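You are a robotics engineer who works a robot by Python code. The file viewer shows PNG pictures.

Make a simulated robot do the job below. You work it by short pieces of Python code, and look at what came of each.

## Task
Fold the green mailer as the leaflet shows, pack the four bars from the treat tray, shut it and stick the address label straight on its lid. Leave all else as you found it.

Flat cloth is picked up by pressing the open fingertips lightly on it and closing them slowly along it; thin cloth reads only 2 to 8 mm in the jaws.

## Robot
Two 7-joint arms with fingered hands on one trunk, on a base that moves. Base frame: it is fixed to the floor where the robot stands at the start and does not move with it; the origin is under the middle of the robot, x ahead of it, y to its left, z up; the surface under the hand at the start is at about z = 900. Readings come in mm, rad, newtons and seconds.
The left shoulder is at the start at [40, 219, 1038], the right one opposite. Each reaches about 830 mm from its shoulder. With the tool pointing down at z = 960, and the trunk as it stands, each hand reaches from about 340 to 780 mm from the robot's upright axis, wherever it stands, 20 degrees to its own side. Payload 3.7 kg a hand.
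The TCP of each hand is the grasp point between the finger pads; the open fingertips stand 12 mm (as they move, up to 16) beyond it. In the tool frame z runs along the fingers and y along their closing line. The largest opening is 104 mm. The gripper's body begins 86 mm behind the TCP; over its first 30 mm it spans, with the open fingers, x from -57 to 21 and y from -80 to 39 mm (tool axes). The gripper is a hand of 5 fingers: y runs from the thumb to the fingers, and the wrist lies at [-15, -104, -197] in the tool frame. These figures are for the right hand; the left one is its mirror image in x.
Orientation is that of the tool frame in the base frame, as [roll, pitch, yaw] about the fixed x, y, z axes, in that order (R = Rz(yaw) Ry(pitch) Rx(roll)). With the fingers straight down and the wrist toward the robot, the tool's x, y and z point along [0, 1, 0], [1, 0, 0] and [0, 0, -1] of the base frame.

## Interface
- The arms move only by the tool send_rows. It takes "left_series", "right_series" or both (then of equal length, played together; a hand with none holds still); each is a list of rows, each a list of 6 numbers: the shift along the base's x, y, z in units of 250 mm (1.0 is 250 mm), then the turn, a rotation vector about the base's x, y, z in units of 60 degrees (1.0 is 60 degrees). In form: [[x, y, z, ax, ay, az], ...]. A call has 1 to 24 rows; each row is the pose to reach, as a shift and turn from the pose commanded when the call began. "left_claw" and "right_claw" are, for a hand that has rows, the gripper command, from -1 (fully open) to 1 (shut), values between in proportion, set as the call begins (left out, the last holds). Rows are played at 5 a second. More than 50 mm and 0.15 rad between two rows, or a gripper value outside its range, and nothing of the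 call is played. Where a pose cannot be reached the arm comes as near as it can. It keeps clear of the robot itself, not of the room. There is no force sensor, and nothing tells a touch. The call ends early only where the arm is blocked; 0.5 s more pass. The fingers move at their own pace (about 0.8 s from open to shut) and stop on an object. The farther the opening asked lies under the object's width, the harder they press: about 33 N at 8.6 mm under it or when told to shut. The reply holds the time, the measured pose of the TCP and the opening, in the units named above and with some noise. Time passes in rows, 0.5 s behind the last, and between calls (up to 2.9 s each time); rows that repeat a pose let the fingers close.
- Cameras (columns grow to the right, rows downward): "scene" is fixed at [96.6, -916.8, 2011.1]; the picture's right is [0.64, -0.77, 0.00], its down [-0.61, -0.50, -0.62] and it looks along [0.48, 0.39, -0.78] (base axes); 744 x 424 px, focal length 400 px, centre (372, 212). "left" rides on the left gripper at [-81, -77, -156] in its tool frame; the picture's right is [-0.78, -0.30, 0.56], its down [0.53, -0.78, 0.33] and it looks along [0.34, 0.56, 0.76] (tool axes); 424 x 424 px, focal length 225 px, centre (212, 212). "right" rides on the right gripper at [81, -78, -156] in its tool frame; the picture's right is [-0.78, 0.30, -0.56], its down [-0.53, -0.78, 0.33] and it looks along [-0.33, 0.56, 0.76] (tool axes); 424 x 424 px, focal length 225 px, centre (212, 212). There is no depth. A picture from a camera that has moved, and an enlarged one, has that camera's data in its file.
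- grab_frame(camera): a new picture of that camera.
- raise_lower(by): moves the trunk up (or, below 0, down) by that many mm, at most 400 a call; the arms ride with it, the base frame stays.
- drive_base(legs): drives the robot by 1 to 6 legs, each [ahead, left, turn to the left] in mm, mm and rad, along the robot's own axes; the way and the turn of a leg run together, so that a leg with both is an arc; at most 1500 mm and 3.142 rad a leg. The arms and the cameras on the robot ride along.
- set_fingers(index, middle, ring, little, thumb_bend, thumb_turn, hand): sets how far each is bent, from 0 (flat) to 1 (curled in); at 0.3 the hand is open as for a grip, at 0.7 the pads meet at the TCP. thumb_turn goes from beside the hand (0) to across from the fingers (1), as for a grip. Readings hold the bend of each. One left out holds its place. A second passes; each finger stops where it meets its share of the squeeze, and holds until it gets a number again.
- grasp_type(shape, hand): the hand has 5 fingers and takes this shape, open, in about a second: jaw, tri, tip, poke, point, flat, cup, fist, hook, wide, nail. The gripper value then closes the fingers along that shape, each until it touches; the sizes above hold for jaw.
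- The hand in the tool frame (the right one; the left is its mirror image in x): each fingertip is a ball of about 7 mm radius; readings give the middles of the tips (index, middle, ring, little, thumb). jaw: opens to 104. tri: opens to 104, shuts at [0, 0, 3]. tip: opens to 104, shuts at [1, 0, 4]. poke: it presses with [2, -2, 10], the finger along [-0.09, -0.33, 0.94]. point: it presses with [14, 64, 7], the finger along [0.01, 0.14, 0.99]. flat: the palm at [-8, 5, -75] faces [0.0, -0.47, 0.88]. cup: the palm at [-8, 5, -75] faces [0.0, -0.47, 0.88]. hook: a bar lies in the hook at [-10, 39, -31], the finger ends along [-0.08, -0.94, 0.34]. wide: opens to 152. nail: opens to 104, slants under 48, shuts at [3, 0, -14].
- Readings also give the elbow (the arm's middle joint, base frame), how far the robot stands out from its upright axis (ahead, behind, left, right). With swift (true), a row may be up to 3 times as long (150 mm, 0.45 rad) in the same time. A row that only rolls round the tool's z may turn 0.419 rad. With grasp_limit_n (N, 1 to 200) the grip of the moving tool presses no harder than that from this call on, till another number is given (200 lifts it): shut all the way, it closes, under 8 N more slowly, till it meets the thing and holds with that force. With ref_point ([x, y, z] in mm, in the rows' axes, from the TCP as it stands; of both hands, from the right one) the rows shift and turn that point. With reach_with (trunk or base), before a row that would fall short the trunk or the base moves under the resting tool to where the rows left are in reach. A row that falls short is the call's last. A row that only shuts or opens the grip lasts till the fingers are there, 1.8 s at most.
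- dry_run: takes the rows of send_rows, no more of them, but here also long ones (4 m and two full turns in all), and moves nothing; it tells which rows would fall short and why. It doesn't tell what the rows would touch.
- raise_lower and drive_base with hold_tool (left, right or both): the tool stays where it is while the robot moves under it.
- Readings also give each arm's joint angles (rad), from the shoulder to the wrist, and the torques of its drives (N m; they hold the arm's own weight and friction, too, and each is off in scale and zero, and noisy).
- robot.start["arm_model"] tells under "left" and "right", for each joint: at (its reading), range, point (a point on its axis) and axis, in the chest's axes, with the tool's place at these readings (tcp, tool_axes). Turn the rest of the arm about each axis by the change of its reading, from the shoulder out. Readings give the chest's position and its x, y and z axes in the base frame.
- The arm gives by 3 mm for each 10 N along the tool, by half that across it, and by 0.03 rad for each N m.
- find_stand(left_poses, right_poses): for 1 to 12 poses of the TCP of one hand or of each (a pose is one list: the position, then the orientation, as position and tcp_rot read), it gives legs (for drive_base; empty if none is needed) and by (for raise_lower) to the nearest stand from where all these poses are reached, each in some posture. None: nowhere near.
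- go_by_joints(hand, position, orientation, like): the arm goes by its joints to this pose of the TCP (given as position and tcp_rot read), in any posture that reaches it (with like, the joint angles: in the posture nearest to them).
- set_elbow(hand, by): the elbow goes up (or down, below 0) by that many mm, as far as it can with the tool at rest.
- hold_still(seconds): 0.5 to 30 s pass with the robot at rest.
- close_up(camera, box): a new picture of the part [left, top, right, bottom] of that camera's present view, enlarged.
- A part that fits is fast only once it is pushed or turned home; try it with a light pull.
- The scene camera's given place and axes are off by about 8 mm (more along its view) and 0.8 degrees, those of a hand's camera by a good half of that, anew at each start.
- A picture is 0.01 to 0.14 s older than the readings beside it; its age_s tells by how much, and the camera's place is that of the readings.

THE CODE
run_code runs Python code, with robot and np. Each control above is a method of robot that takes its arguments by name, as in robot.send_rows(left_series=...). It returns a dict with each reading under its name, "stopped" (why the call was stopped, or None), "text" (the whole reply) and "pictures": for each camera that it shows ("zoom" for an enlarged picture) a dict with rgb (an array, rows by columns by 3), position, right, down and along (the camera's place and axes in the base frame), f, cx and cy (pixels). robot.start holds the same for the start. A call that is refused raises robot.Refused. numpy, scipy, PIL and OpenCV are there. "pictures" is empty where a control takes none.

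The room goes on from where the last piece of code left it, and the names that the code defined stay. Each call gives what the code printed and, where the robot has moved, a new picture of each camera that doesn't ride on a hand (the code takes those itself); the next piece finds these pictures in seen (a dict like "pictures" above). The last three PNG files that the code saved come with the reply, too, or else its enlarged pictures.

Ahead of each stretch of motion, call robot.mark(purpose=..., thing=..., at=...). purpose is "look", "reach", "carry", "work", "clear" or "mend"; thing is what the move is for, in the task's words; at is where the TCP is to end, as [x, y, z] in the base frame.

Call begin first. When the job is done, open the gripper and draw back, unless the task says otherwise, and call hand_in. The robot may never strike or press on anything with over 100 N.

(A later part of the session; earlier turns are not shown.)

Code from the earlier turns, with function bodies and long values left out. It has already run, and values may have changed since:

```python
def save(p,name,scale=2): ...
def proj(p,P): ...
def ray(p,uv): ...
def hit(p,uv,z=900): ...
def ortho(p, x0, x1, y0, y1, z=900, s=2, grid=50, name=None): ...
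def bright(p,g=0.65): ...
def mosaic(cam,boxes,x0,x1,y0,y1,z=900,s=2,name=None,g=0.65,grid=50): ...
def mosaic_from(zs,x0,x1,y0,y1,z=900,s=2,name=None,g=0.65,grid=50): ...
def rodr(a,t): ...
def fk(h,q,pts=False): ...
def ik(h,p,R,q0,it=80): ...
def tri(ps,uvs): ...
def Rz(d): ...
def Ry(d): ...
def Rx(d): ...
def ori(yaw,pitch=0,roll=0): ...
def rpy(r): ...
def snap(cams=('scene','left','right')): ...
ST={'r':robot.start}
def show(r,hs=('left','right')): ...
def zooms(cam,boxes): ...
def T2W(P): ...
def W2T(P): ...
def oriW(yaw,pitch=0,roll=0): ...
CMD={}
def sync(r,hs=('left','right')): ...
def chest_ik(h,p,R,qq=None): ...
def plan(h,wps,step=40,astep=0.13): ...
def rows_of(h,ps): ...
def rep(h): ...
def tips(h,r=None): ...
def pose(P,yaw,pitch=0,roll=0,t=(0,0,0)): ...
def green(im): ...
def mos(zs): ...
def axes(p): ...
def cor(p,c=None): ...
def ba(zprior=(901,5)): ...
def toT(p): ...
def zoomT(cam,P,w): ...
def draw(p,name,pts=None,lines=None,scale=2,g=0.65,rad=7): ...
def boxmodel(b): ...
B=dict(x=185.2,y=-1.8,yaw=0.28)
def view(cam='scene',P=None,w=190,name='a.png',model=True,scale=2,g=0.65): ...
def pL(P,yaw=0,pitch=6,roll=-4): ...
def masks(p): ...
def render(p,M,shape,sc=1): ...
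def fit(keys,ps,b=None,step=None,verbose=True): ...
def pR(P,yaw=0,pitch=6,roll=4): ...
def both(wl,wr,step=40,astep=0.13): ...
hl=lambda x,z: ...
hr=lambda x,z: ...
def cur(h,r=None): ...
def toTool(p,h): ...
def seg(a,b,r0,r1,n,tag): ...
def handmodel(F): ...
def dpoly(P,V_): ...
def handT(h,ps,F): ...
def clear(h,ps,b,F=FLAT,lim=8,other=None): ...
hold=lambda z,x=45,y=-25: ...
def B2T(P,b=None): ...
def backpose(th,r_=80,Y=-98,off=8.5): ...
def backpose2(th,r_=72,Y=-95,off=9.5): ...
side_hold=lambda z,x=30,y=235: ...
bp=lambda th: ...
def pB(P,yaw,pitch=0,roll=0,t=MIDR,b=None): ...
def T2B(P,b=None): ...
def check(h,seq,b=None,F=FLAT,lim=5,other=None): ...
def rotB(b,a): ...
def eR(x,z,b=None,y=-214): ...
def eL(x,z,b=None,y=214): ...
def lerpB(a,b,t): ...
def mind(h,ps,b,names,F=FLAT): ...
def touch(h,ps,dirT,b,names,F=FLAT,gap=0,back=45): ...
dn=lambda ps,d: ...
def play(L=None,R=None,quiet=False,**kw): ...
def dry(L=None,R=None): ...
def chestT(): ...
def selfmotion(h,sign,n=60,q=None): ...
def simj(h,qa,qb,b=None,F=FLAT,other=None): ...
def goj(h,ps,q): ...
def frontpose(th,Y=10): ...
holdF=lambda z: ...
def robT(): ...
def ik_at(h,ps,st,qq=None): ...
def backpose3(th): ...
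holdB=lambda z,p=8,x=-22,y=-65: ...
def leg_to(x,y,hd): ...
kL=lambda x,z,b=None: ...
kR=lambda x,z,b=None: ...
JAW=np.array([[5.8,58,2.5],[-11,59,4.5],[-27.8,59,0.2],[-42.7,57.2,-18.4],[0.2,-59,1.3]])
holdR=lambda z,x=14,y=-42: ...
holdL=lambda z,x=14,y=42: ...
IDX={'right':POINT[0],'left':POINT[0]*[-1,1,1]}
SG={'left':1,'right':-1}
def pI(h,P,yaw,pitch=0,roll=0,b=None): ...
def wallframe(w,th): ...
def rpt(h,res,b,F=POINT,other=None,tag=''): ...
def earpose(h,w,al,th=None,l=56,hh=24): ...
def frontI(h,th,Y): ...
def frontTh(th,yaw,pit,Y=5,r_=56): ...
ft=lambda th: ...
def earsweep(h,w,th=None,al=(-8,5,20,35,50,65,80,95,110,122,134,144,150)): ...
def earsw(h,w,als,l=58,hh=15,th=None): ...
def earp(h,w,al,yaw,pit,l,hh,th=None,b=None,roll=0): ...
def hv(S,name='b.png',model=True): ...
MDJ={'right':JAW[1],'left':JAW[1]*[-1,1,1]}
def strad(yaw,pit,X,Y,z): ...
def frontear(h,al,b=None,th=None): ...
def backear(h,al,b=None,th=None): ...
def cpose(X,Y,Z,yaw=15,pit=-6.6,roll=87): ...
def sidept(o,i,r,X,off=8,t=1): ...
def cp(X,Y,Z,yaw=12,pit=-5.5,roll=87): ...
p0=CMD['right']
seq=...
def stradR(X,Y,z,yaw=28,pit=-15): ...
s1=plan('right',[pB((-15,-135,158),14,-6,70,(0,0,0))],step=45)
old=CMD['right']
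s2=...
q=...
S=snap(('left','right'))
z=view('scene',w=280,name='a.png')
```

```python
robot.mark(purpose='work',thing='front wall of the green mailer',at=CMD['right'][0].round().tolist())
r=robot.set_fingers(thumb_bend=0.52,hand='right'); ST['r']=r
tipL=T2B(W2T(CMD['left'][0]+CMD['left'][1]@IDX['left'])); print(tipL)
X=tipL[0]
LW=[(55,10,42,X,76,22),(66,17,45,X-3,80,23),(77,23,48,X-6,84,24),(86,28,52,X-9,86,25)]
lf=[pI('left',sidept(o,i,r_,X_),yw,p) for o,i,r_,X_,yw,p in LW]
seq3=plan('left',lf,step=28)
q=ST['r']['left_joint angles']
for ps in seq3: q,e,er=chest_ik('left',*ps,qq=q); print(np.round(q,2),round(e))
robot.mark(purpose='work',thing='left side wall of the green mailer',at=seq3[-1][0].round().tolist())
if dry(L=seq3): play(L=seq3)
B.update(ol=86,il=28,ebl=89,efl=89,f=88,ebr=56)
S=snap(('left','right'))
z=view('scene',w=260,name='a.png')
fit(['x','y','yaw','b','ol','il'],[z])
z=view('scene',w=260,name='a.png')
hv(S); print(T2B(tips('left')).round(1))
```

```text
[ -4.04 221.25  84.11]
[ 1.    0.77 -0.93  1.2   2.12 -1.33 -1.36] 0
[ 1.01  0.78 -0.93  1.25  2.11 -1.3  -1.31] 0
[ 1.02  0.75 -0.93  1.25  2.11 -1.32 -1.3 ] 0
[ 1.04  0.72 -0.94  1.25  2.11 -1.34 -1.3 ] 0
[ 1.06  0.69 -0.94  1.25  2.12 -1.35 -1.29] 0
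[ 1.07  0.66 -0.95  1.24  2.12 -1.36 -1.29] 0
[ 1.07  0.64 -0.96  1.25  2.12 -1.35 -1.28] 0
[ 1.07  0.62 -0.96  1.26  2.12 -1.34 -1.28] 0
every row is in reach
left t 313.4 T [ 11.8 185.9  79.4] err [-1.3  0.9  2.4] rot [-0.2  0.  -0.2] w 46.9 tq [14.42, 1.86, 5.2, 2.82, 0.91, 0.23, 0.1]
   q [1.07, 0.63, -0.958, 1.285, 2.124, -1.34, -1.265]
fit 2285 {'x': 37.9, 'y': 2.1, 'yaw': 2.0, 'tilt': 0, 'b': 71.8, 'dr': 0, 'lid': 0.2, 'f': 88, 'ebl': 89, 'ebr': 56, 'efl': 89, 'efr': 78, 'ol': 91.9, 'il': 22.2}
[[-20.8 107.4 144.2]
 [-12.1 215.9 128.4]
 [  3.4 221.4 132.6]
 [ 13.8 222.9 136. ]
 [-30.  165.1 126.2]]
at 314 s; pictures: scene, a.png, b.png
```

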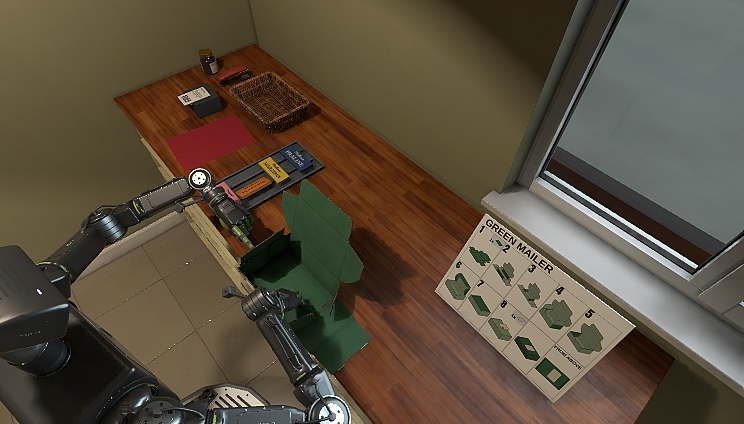

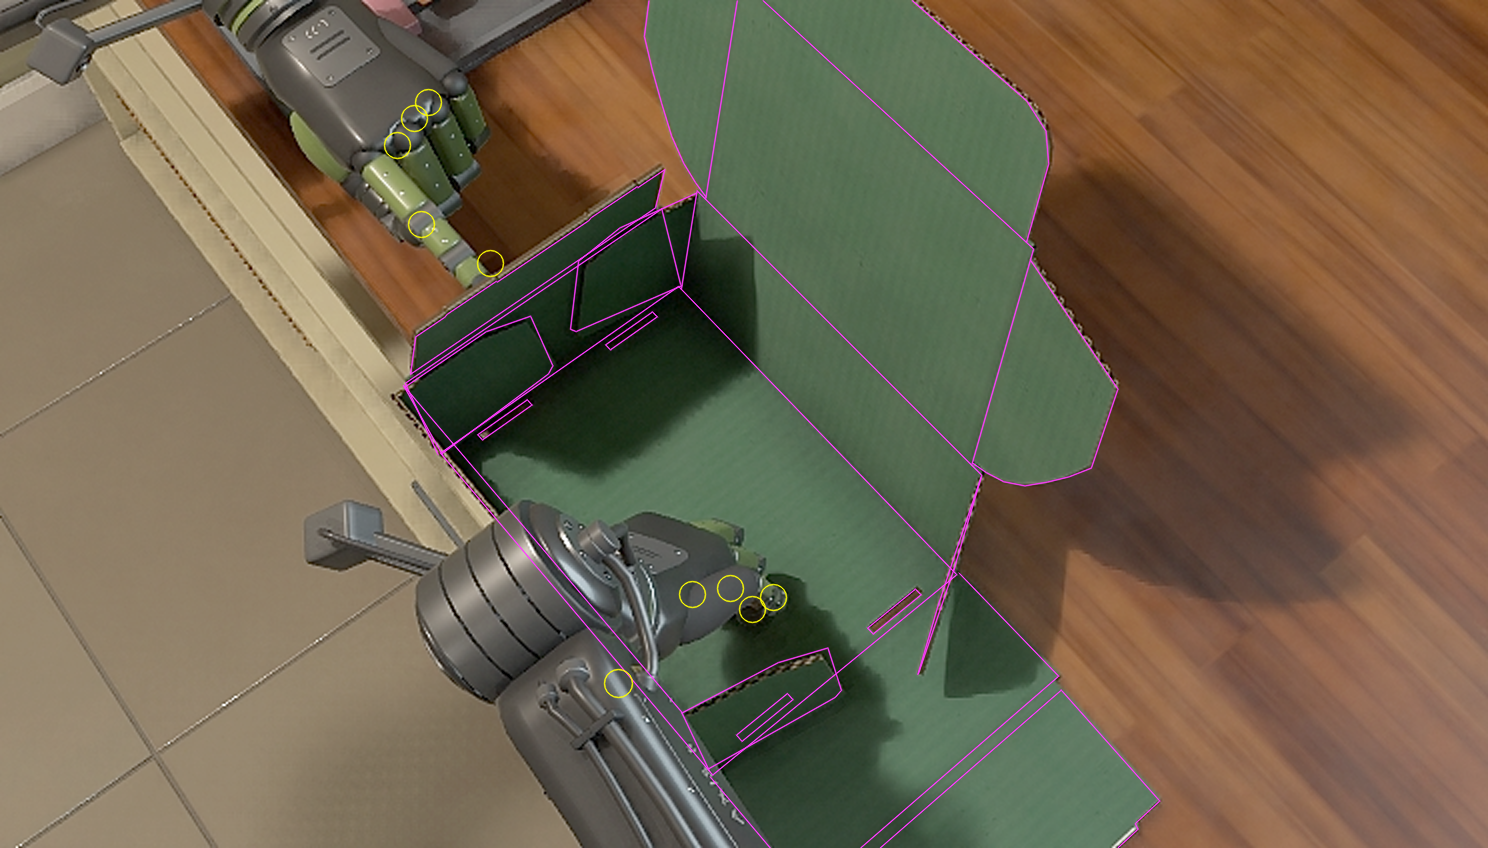

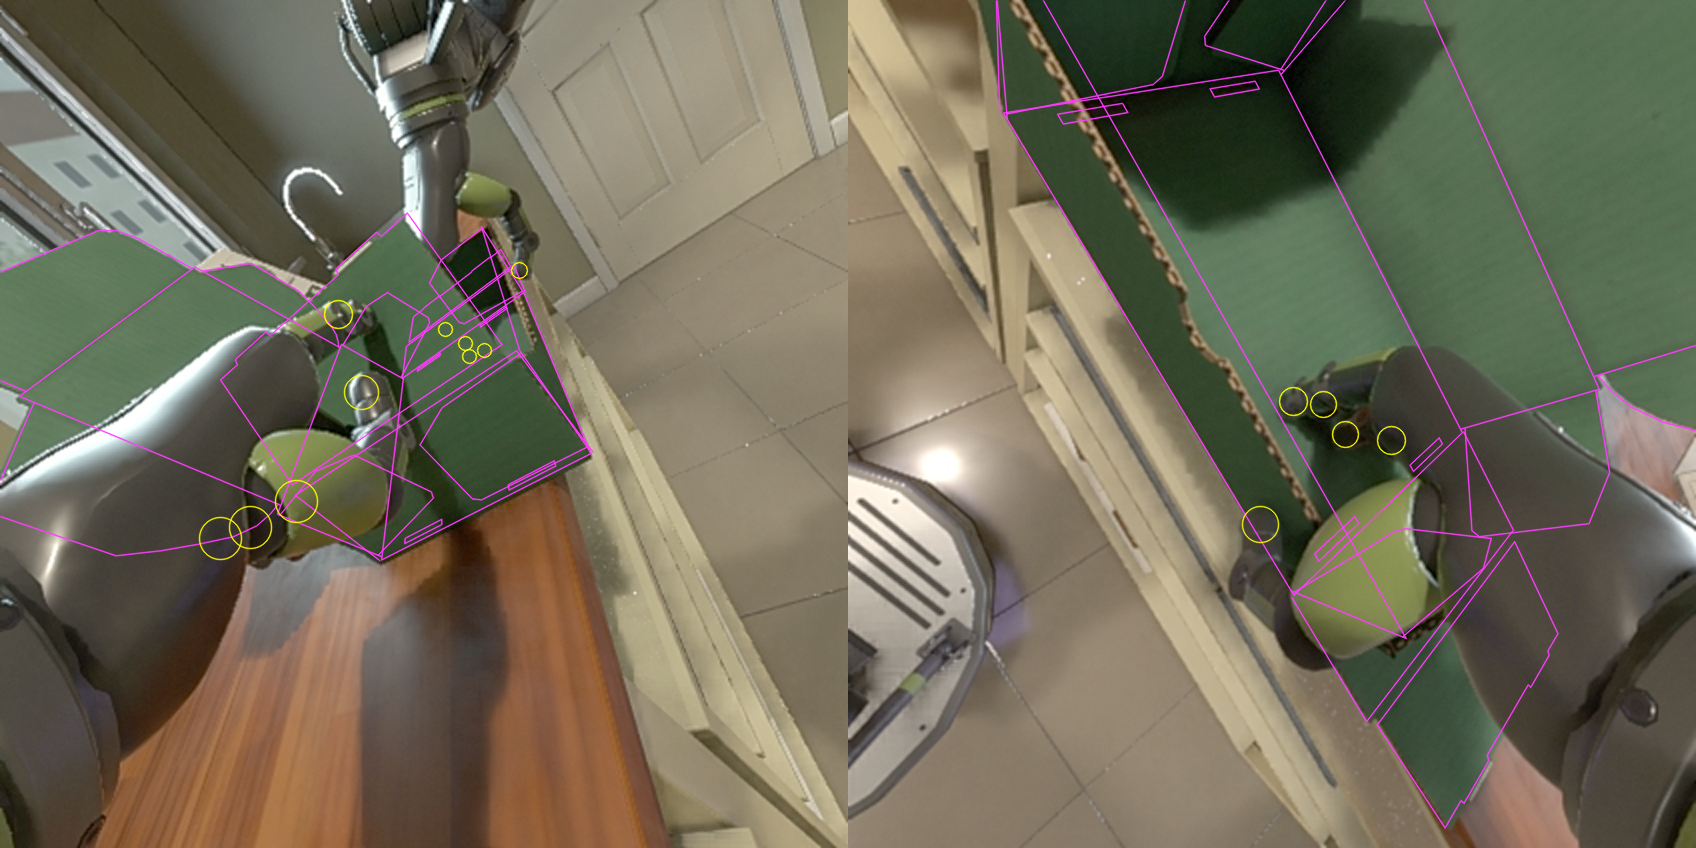

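```python
r=robot.hold_still(seconds=0.5); ST['r']=r; rep('right'); print(r['right_bend'],T2B(tips('right')).round(1)); print(r['left_bend'],r['left_fingertips'])
B['f']=82
z2=zoomT('left',B2T((-85,-60,50)),150)
draw(z2,'a.png',pts=tips('right'),lines=[boxmodel(B)[k] for k in ('f','base','efr')]);
z3=zoomT('scene',B2T((0,110,80)),130)
draw(z3,'b.png',pts=tips('left'),lines=None,g=0.45);
```

```text
right t 314.2 T [-37.7 -73.   27. ] err [-1.2  2.5  4.4] rot [ 0.7 -2.1 -0.1] w 57.4 tq [7.22, 2.55, 1.61, -1.5, -0.15, -0.01, 0.11]
[0.31, 0.25, 0.3, 0.31, 1.0, 0.97] [[-30.6 -42.6  11.3]
 [-13.9 -52.7  10. ]
 [-13.8 -71.7  14. ]
 [ -5.4 -83.   33.3]
 [-90.3 -70.9  41.4]]
[0.0, 1.0, 1.0, 1.0, 1.0, 0.93] [[-11.7, 102.7, -35.4], [9.5, -6.9, -57.4], [25.3, -9.2, -63.2], [35.8, -8.5, -66.6], [-11.6, 37.0, -34.3]]
at 314 s; pictures: scene, a.png, b.png
```

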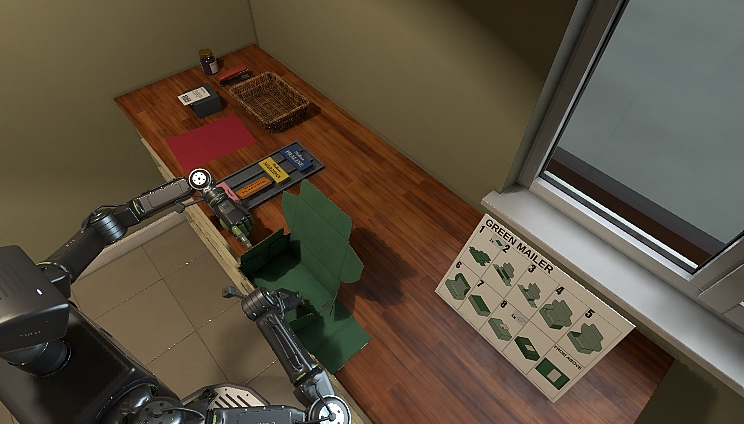

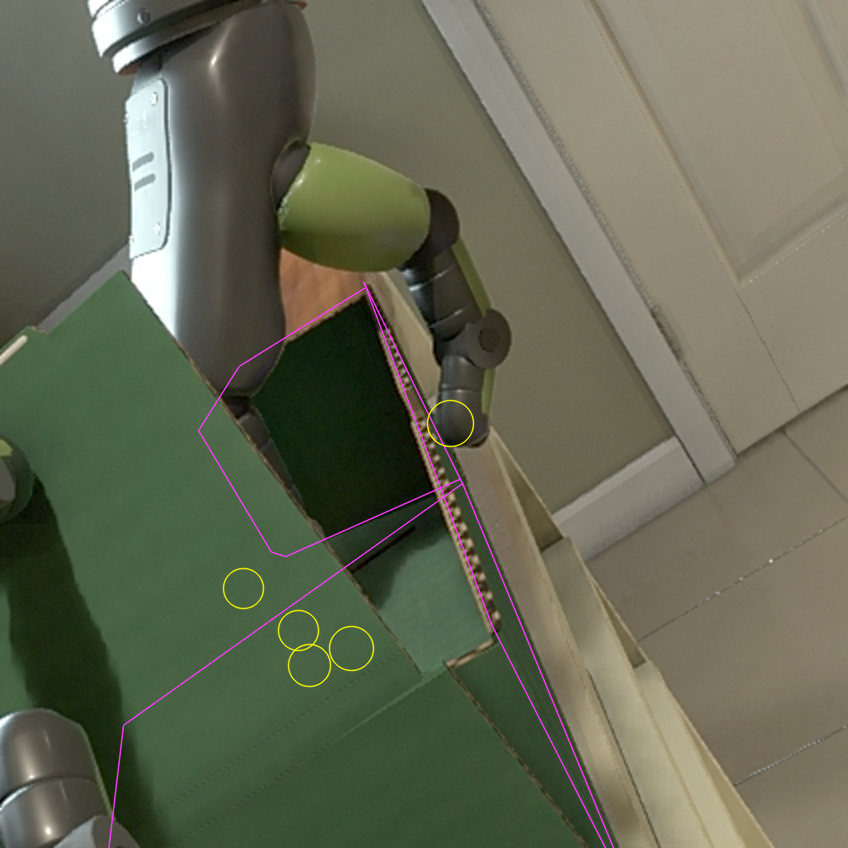

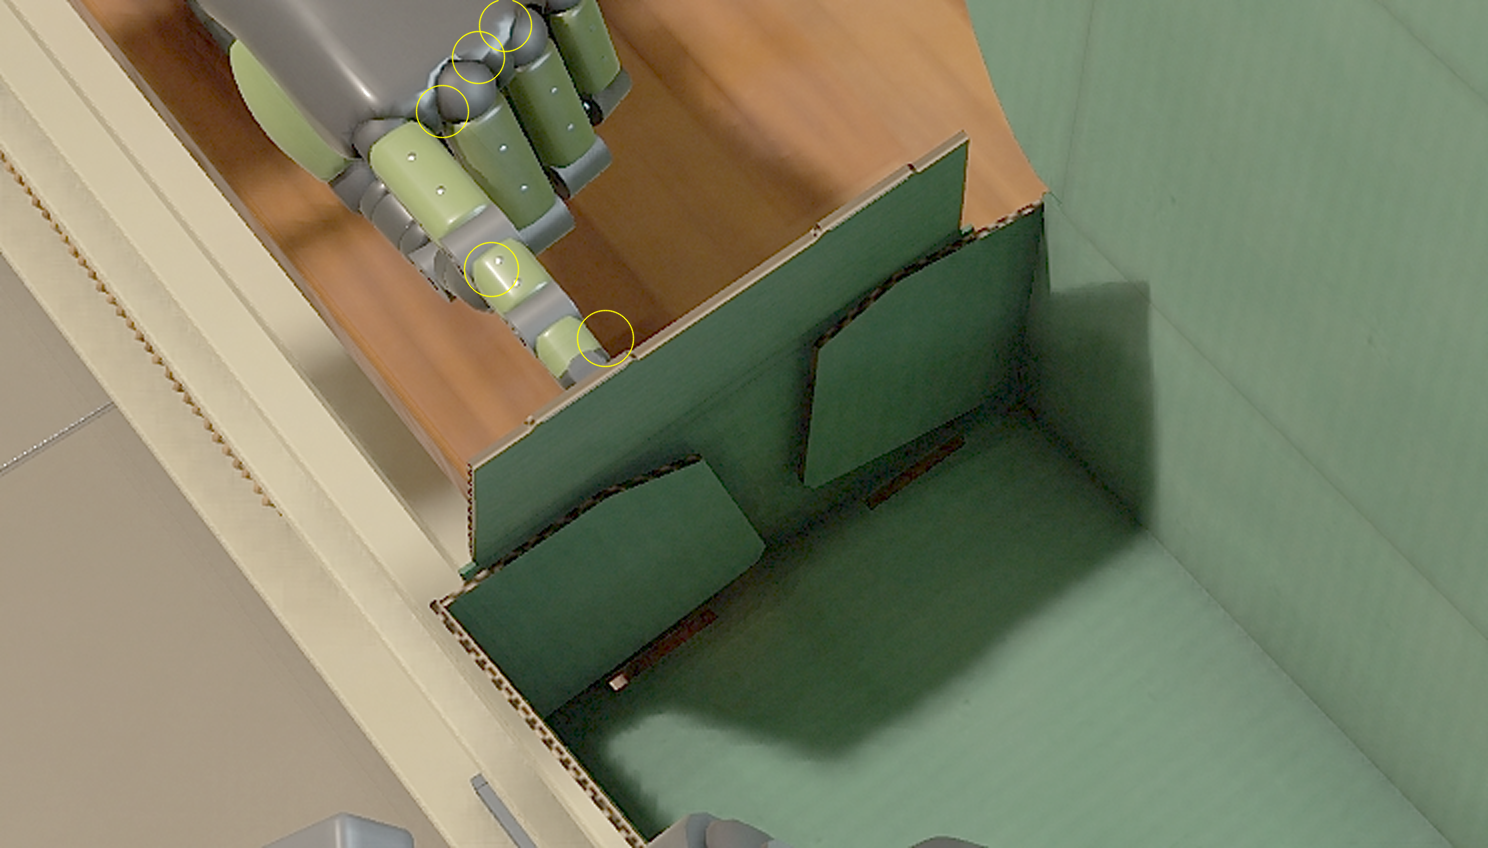

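```python
robot.mark(purpose='work',thing='left inner wall of the green mailer',at=CMD['left'][0].round().tolist())
r=robot.set_fingers(index=0.3,middle=0.3,ring=0.3,little=0.3,thumb_bend=0.6,thumb_turn=1,hand='left'); ST['r']=r
print(r['left_fingertips'],r['left_bend']); print(T2B(tips('left')).round(1))
AJ=np.array(r['left_fingertips'])*[-1,1,1]
S=snap(('left',))
z=view('scene',w=260,name='a.png')
B.update(ol=86,il=5)
fit(['x','y','yaw','b','ol','il'],[z])
z=view('scene',w=260,name='a.png'); hv(S)
def rollp(h,P,pit,yaw=90): return pB(P,-SG[h]*yaw,pit,0,MDJ[h])
RW=[(90,18,42,25),(90,35,50,25),(90,55,55,25),(90,75,57,22),(90,95,58,18),(90,120,58,13)]
for o,i,r_,p in RW:
    ps=rollp('left',sidept(o,i,r_,0),p); q,e,er=chest_ik('left',*ps)
    print(i,T2B(W2T((AJ*[-1,1,1])[[1,4]]@ps[1].T+ps[0])).round().tolist(),np.round(q,2),round(e),clear('left',ps,dict(B,ol=o,il=i),F=AJ,lim=8,other=(CMD['right'],JAW)))
```

```text
[[-16.8, 87.0, -15.0], [10.5, 8.9, -19.2], [27.4, 3.2, -25.1], [38.4, 0.3, -34.9], [0.3, -18.7, 3.5]] [0.09, 0.76, 0.78, 0.8, 0.45, 1.0]
[[-33.7 110.8 130.4]
 [-11.3 184.8 100.6]
 [  5.  193.6 103.4]
 [ 15.5 201.2 111. ]
 [-22.5 199.2  68.2]]
fit 2526 {'x': 39.1, 'y': 3.2, 'yaw': 1.7, 'tilt': 0, 'b': 72.0, 'dr': 0, 'lid': 0.2, 'f': 82, 'ebl': 89, 'ebr': 56, 'efl': 89, 'efr': 78, 'ol': 98.9, 'il': 9.1}
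18 [[-1.0, 172.0, 129.0], [-11.0, 187.0, 96.0]] [ 1.16  0.55 -0.97  1.17  2.14 -1.44 -1.28] 0 {'il': ('index', -7.2)}
35 [[-1.0, 154.0, 132.0], [-11.0, 170.0, 99.0]] [ 1.17  0.53 -0.98  1.2   2.13 -1.41 -1.24] 0 {'il': ('index', 3.5)}
55 [[-0.0, 135.0, 124.0], [-11.0, 150.0, 91.0]] [ 1.15  0.51 -0.99  1.22  2.11 -1.37 -1.23] 0 {}
75 [[-1.0, 121.0, 110.0], [-11.0, 138.0, 79.0]] [ 1.15  0.49 -1.03  1.24  2.06 -1.34 -1.2 ] 0 {'ol': ('thumb', 6.7)}
95 [[-0.0, 115.0, 94.0], [-11.0, 134.0, 64.0]] [ 1.16  0.47 -1.07  1.26  2.   -1.32 -1.17] 0 {'efl': ('thumb', 3.8), 'ol': ('thumb', 2.1), 'il': ('middle', 1.6)}
120 [[-0.0, 117.0, 73.0], [-11.0, 139.0, 44.0]] [ 1.17  0.46 -1.11  1.26  1.93 -1.31 -1.16] 0 {'efl': ('middle', 6.5), 'ebl': ('little', -0.2), 'ol': ('ring', -6.6), 'il': ('ring', -6.0)}
at 315 s; pictures: scene, a.png, b.png
```

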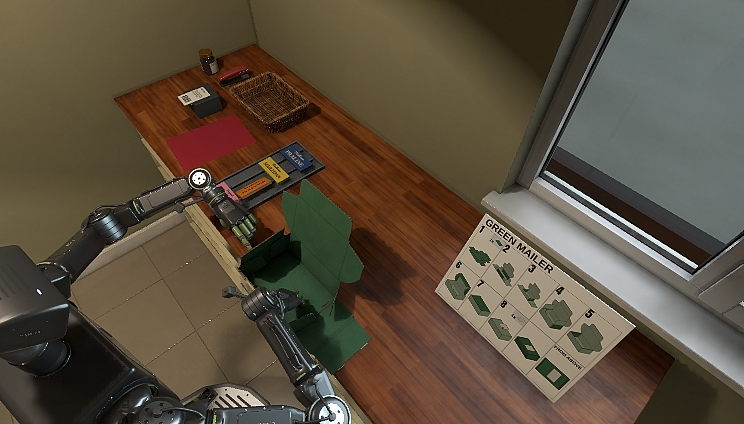

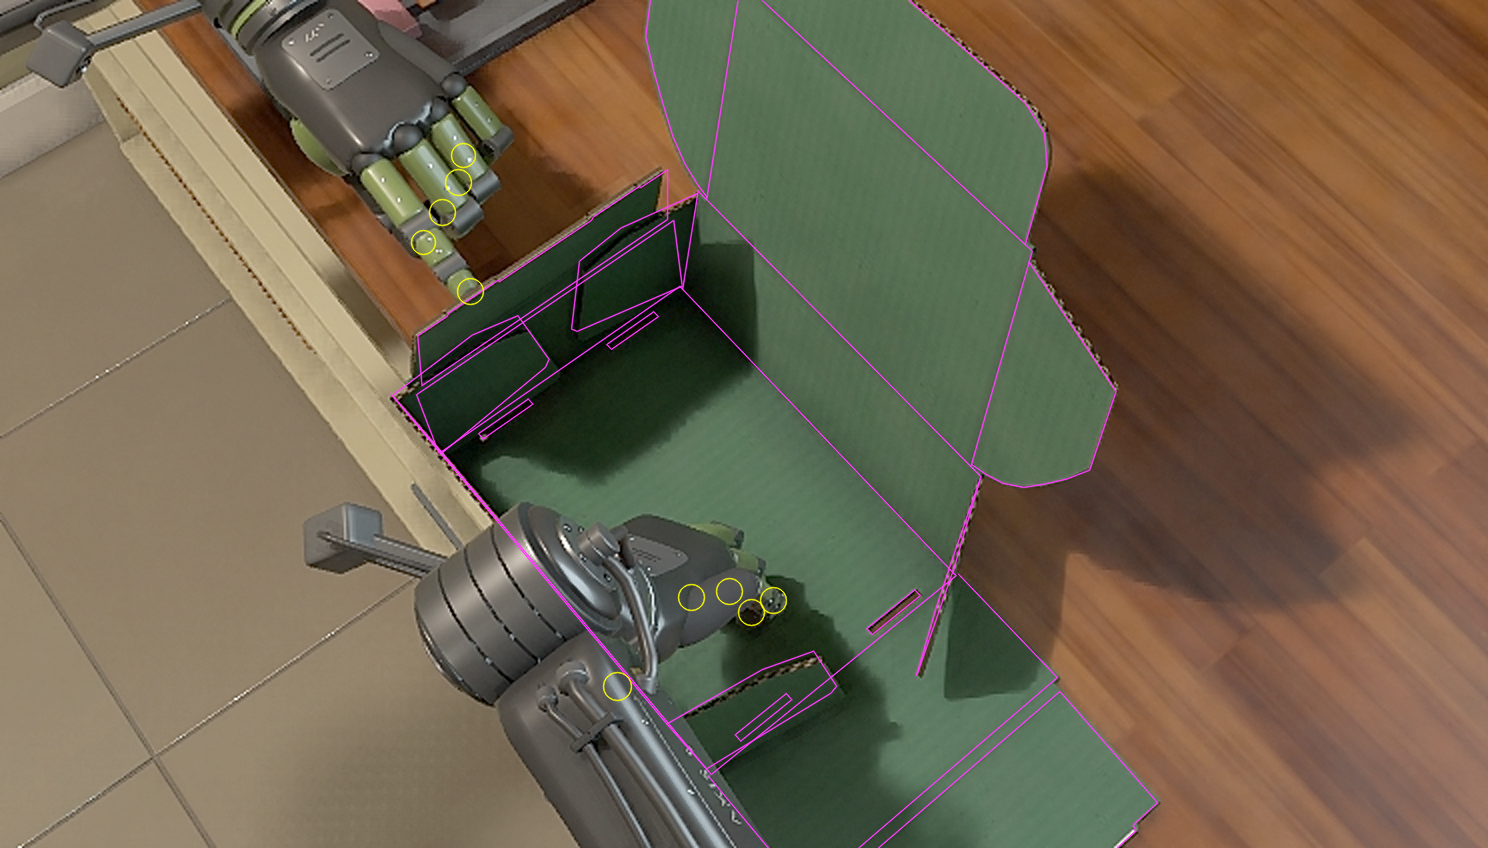

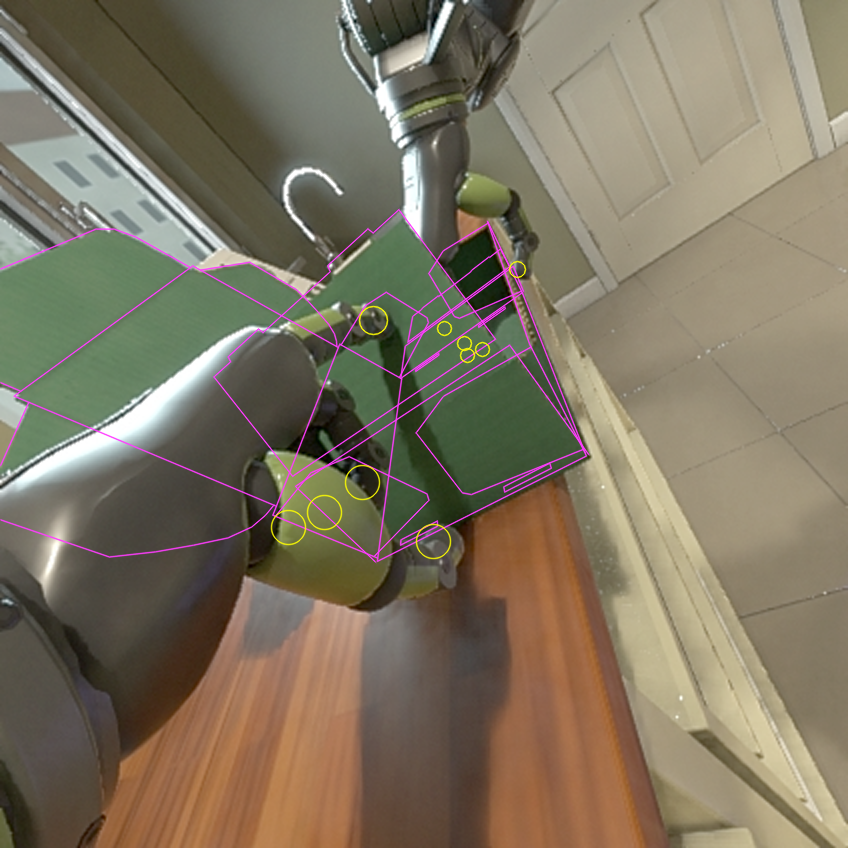

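```python
r=robot.hold_still(seconds=1.5); ST['r']=r
print(r['left_fingertips'],r['left_bend'],r['left_grip_width']); print(T2B(tips('left')).round(1))
S=snap(('left',)); B.update(ol=90,il=22); z=view('scene',w=260,name='a.png'); hv(S)
```

```text
[[-17.3, 85.8, -14.9], [11.0, 51.0, 1.7], [27.2, 41.5, -2.2], [38.3, 27.4, -17.0], [-0.2, -20.7, 3.0]] [0.09, 0.36, 0.45, 0.58, 0.6, 1.0] 94.8
[[-36.  110.5 129.8]
 [ -9.6 136.7  99.8]
 [  5.8 148.2  99.2]
 [ 15.5 168.  106.5]
 [-25.4 199.9  67.8]]
at 317 s; pictures: scene, a.png, b.png
```

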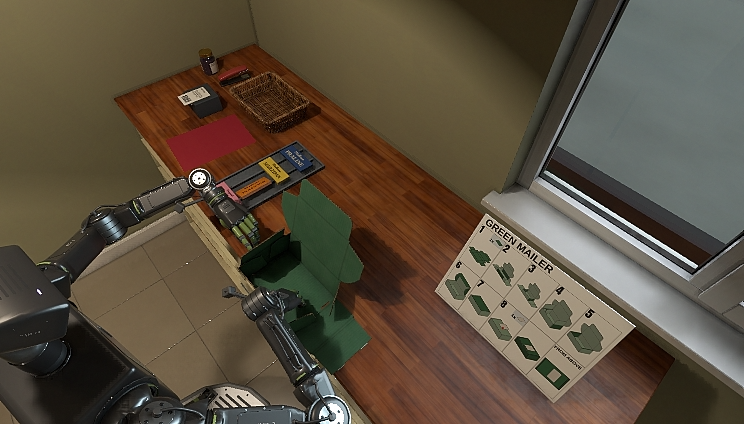

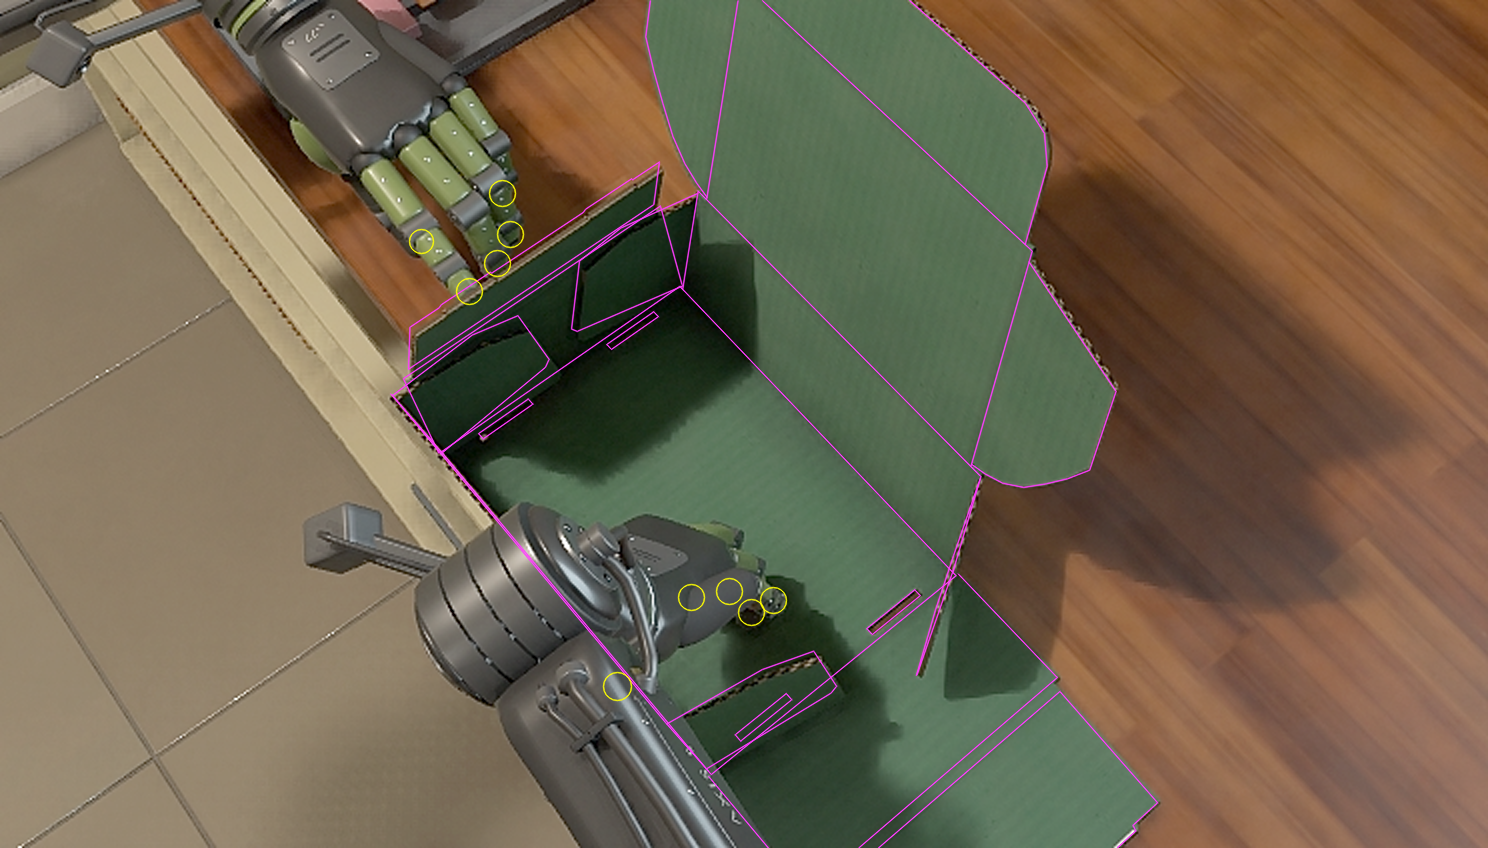

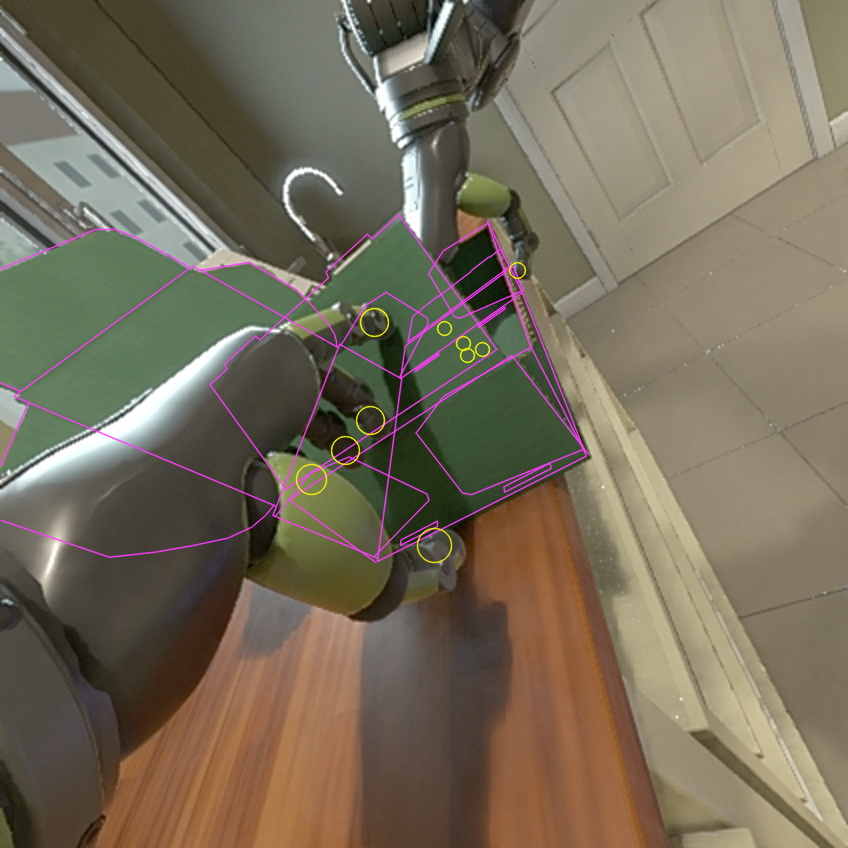

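```python
AJ=JAW.copy(); AJ[4]=[0.2,-20.7,3]
mt=T2B(W2T(CMD['left'][0]+CMD['left'][1]@MDJ['left'])); print(mt)
wp=[rollp('left',(-8,118,104),25,87),rollp('left',(-7,103,111),25,88),rollp('left',(-6,88,114),25,89),rollp('left',(-6,74,108),25),rollp('left',(-6,65,99),24.5),rollp('left',(-6,60,89),24)]
seq=plan('left',wp,step=12)
robot.mark(purpose='work',thing='left inner wall of the green mailer',at=seq[-1][0].round().tolist())
play(L=seq)
r=ST['r']; print(r['left_fingertips'],r['left_bend']); print(T2B(tips('left')).round(1))
B.update(ol=90,il=92)
S=snap(('left','right'))
z=view('scene',w=230,name='a.png'); hv(S)
```

```text
[ -5.54 128.12  97.84]
left t 319.4 T [ 16.9 118.3  72.1] err [-1.8 -0.1  3. ] rot [-1.  -0.   0.4] w 88.9 tq [12.28, -0.95, 3.05, 3.21, 0.3, -0.08, 0.11]
   q [1.08, 0.494, -0.991, 1.286, 2.056, -1.3, -1.216]
[[-20.1, 80.7, -10.3], [11.1, 64.0, 2.8], [27.8, 59.5, 0.1], [43.6, 57.1, -19.4], [-0.2, -20.7, 3.0]] [0.14, 0.27, 0.3, 0.3, 0.59, 1.0]
[[-38.5  46.8 115.6]
 [ -7.3  56.6  96.6]
 [  9.4  61.9  97.2]
 [ 25.1  72.5 113.8]
 [-19.1 133.2  60.6]]
at 319 s; pictures: scene, a.png, b.png
```

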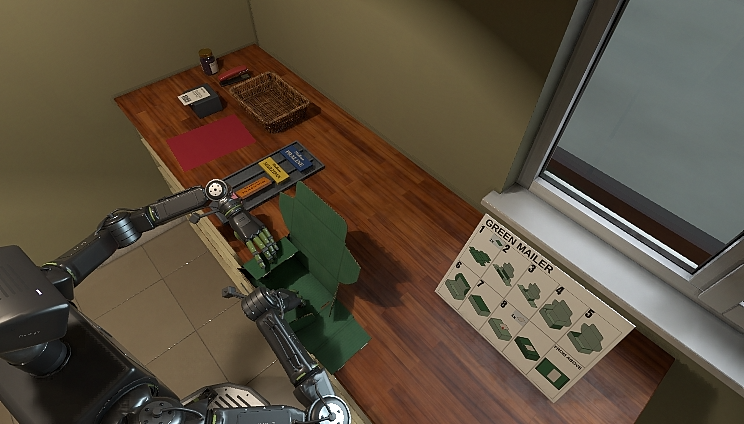

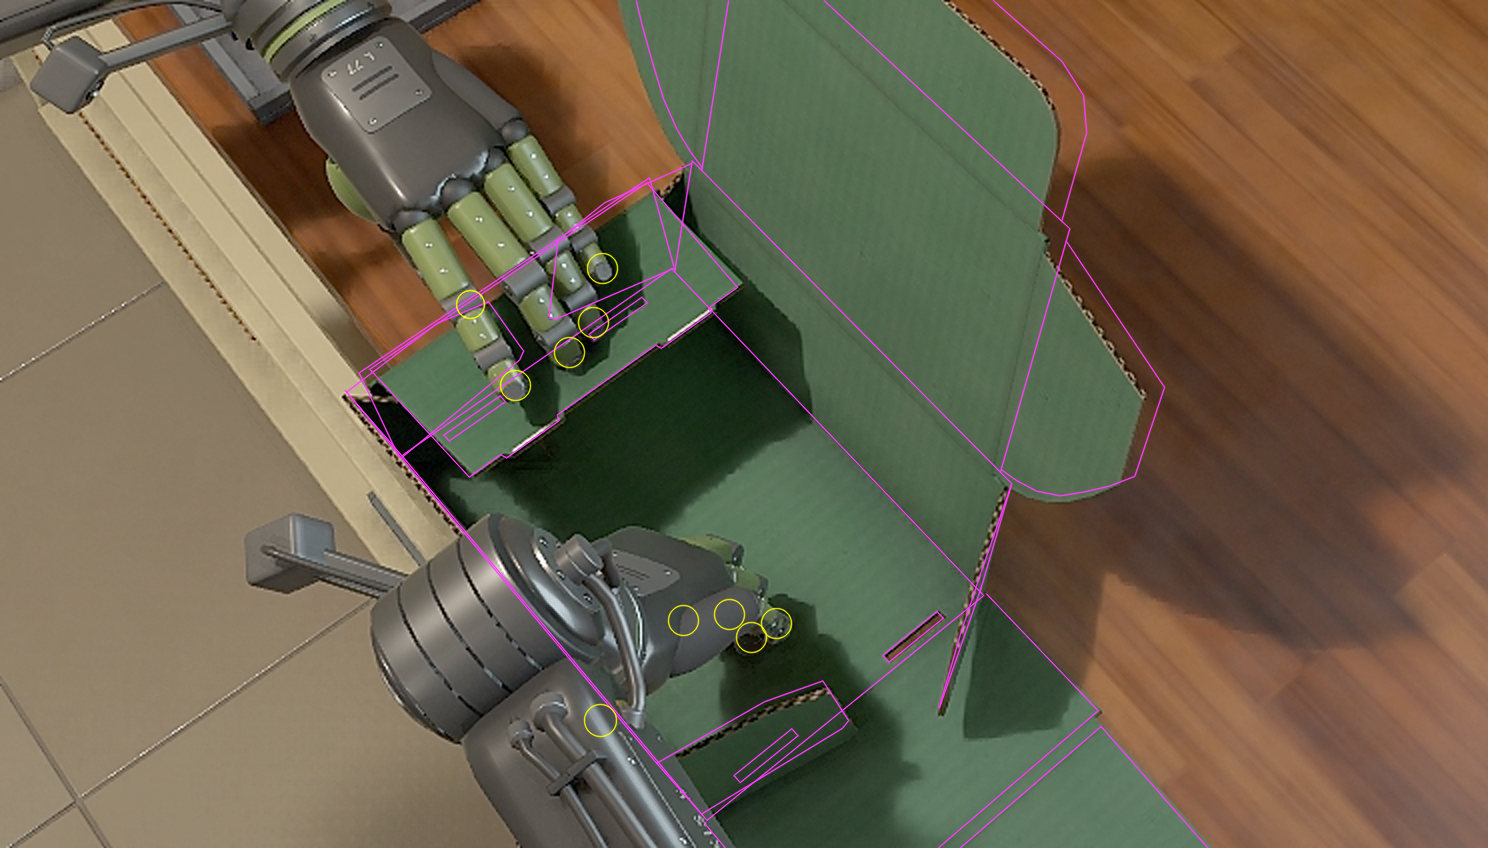

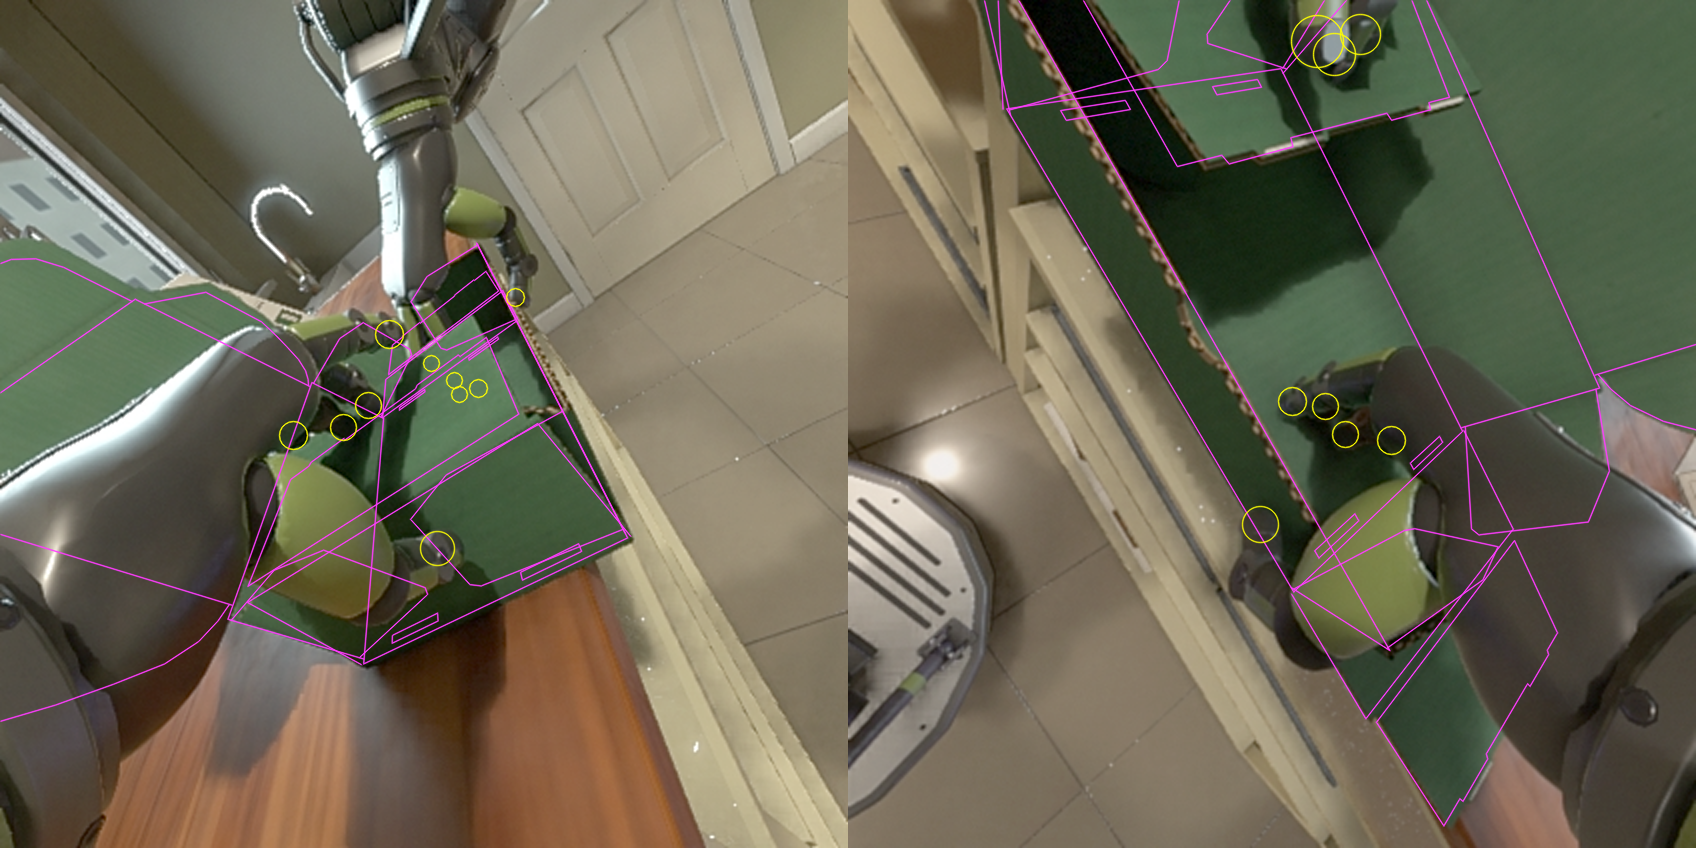

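```python
fit(['x','y','yaw','b'],[z])
z2=zoomT('right',B2T((-30,100,60)),200); draw(z2,'a.png',g=0.4)
z3=zoomT('scene',B2T((0,100,70)),130); draw(z3,'b.png',g=0.4)
z4=zoomT('left',B2T((-70,115,75)),130); draw(z4,'c.png',g=0.55,lines=[boxmodel(B)[k] for k in ('ol','il','f')]);
```

```text
fit 3213 {'x': 39.1, 'y': 2.0, 'yaw': 1.7, 'tilt': 0, 'b': 75.6, 'dr': 0, 'lid': 0.2, 'f': 82, 'ebl': 89, 'ebr': 56, 'efl': 89, 'efr': 78, 'ol': 90, 'il': 92}
at 319 s; pictures: a.png, b.png, c.png
```

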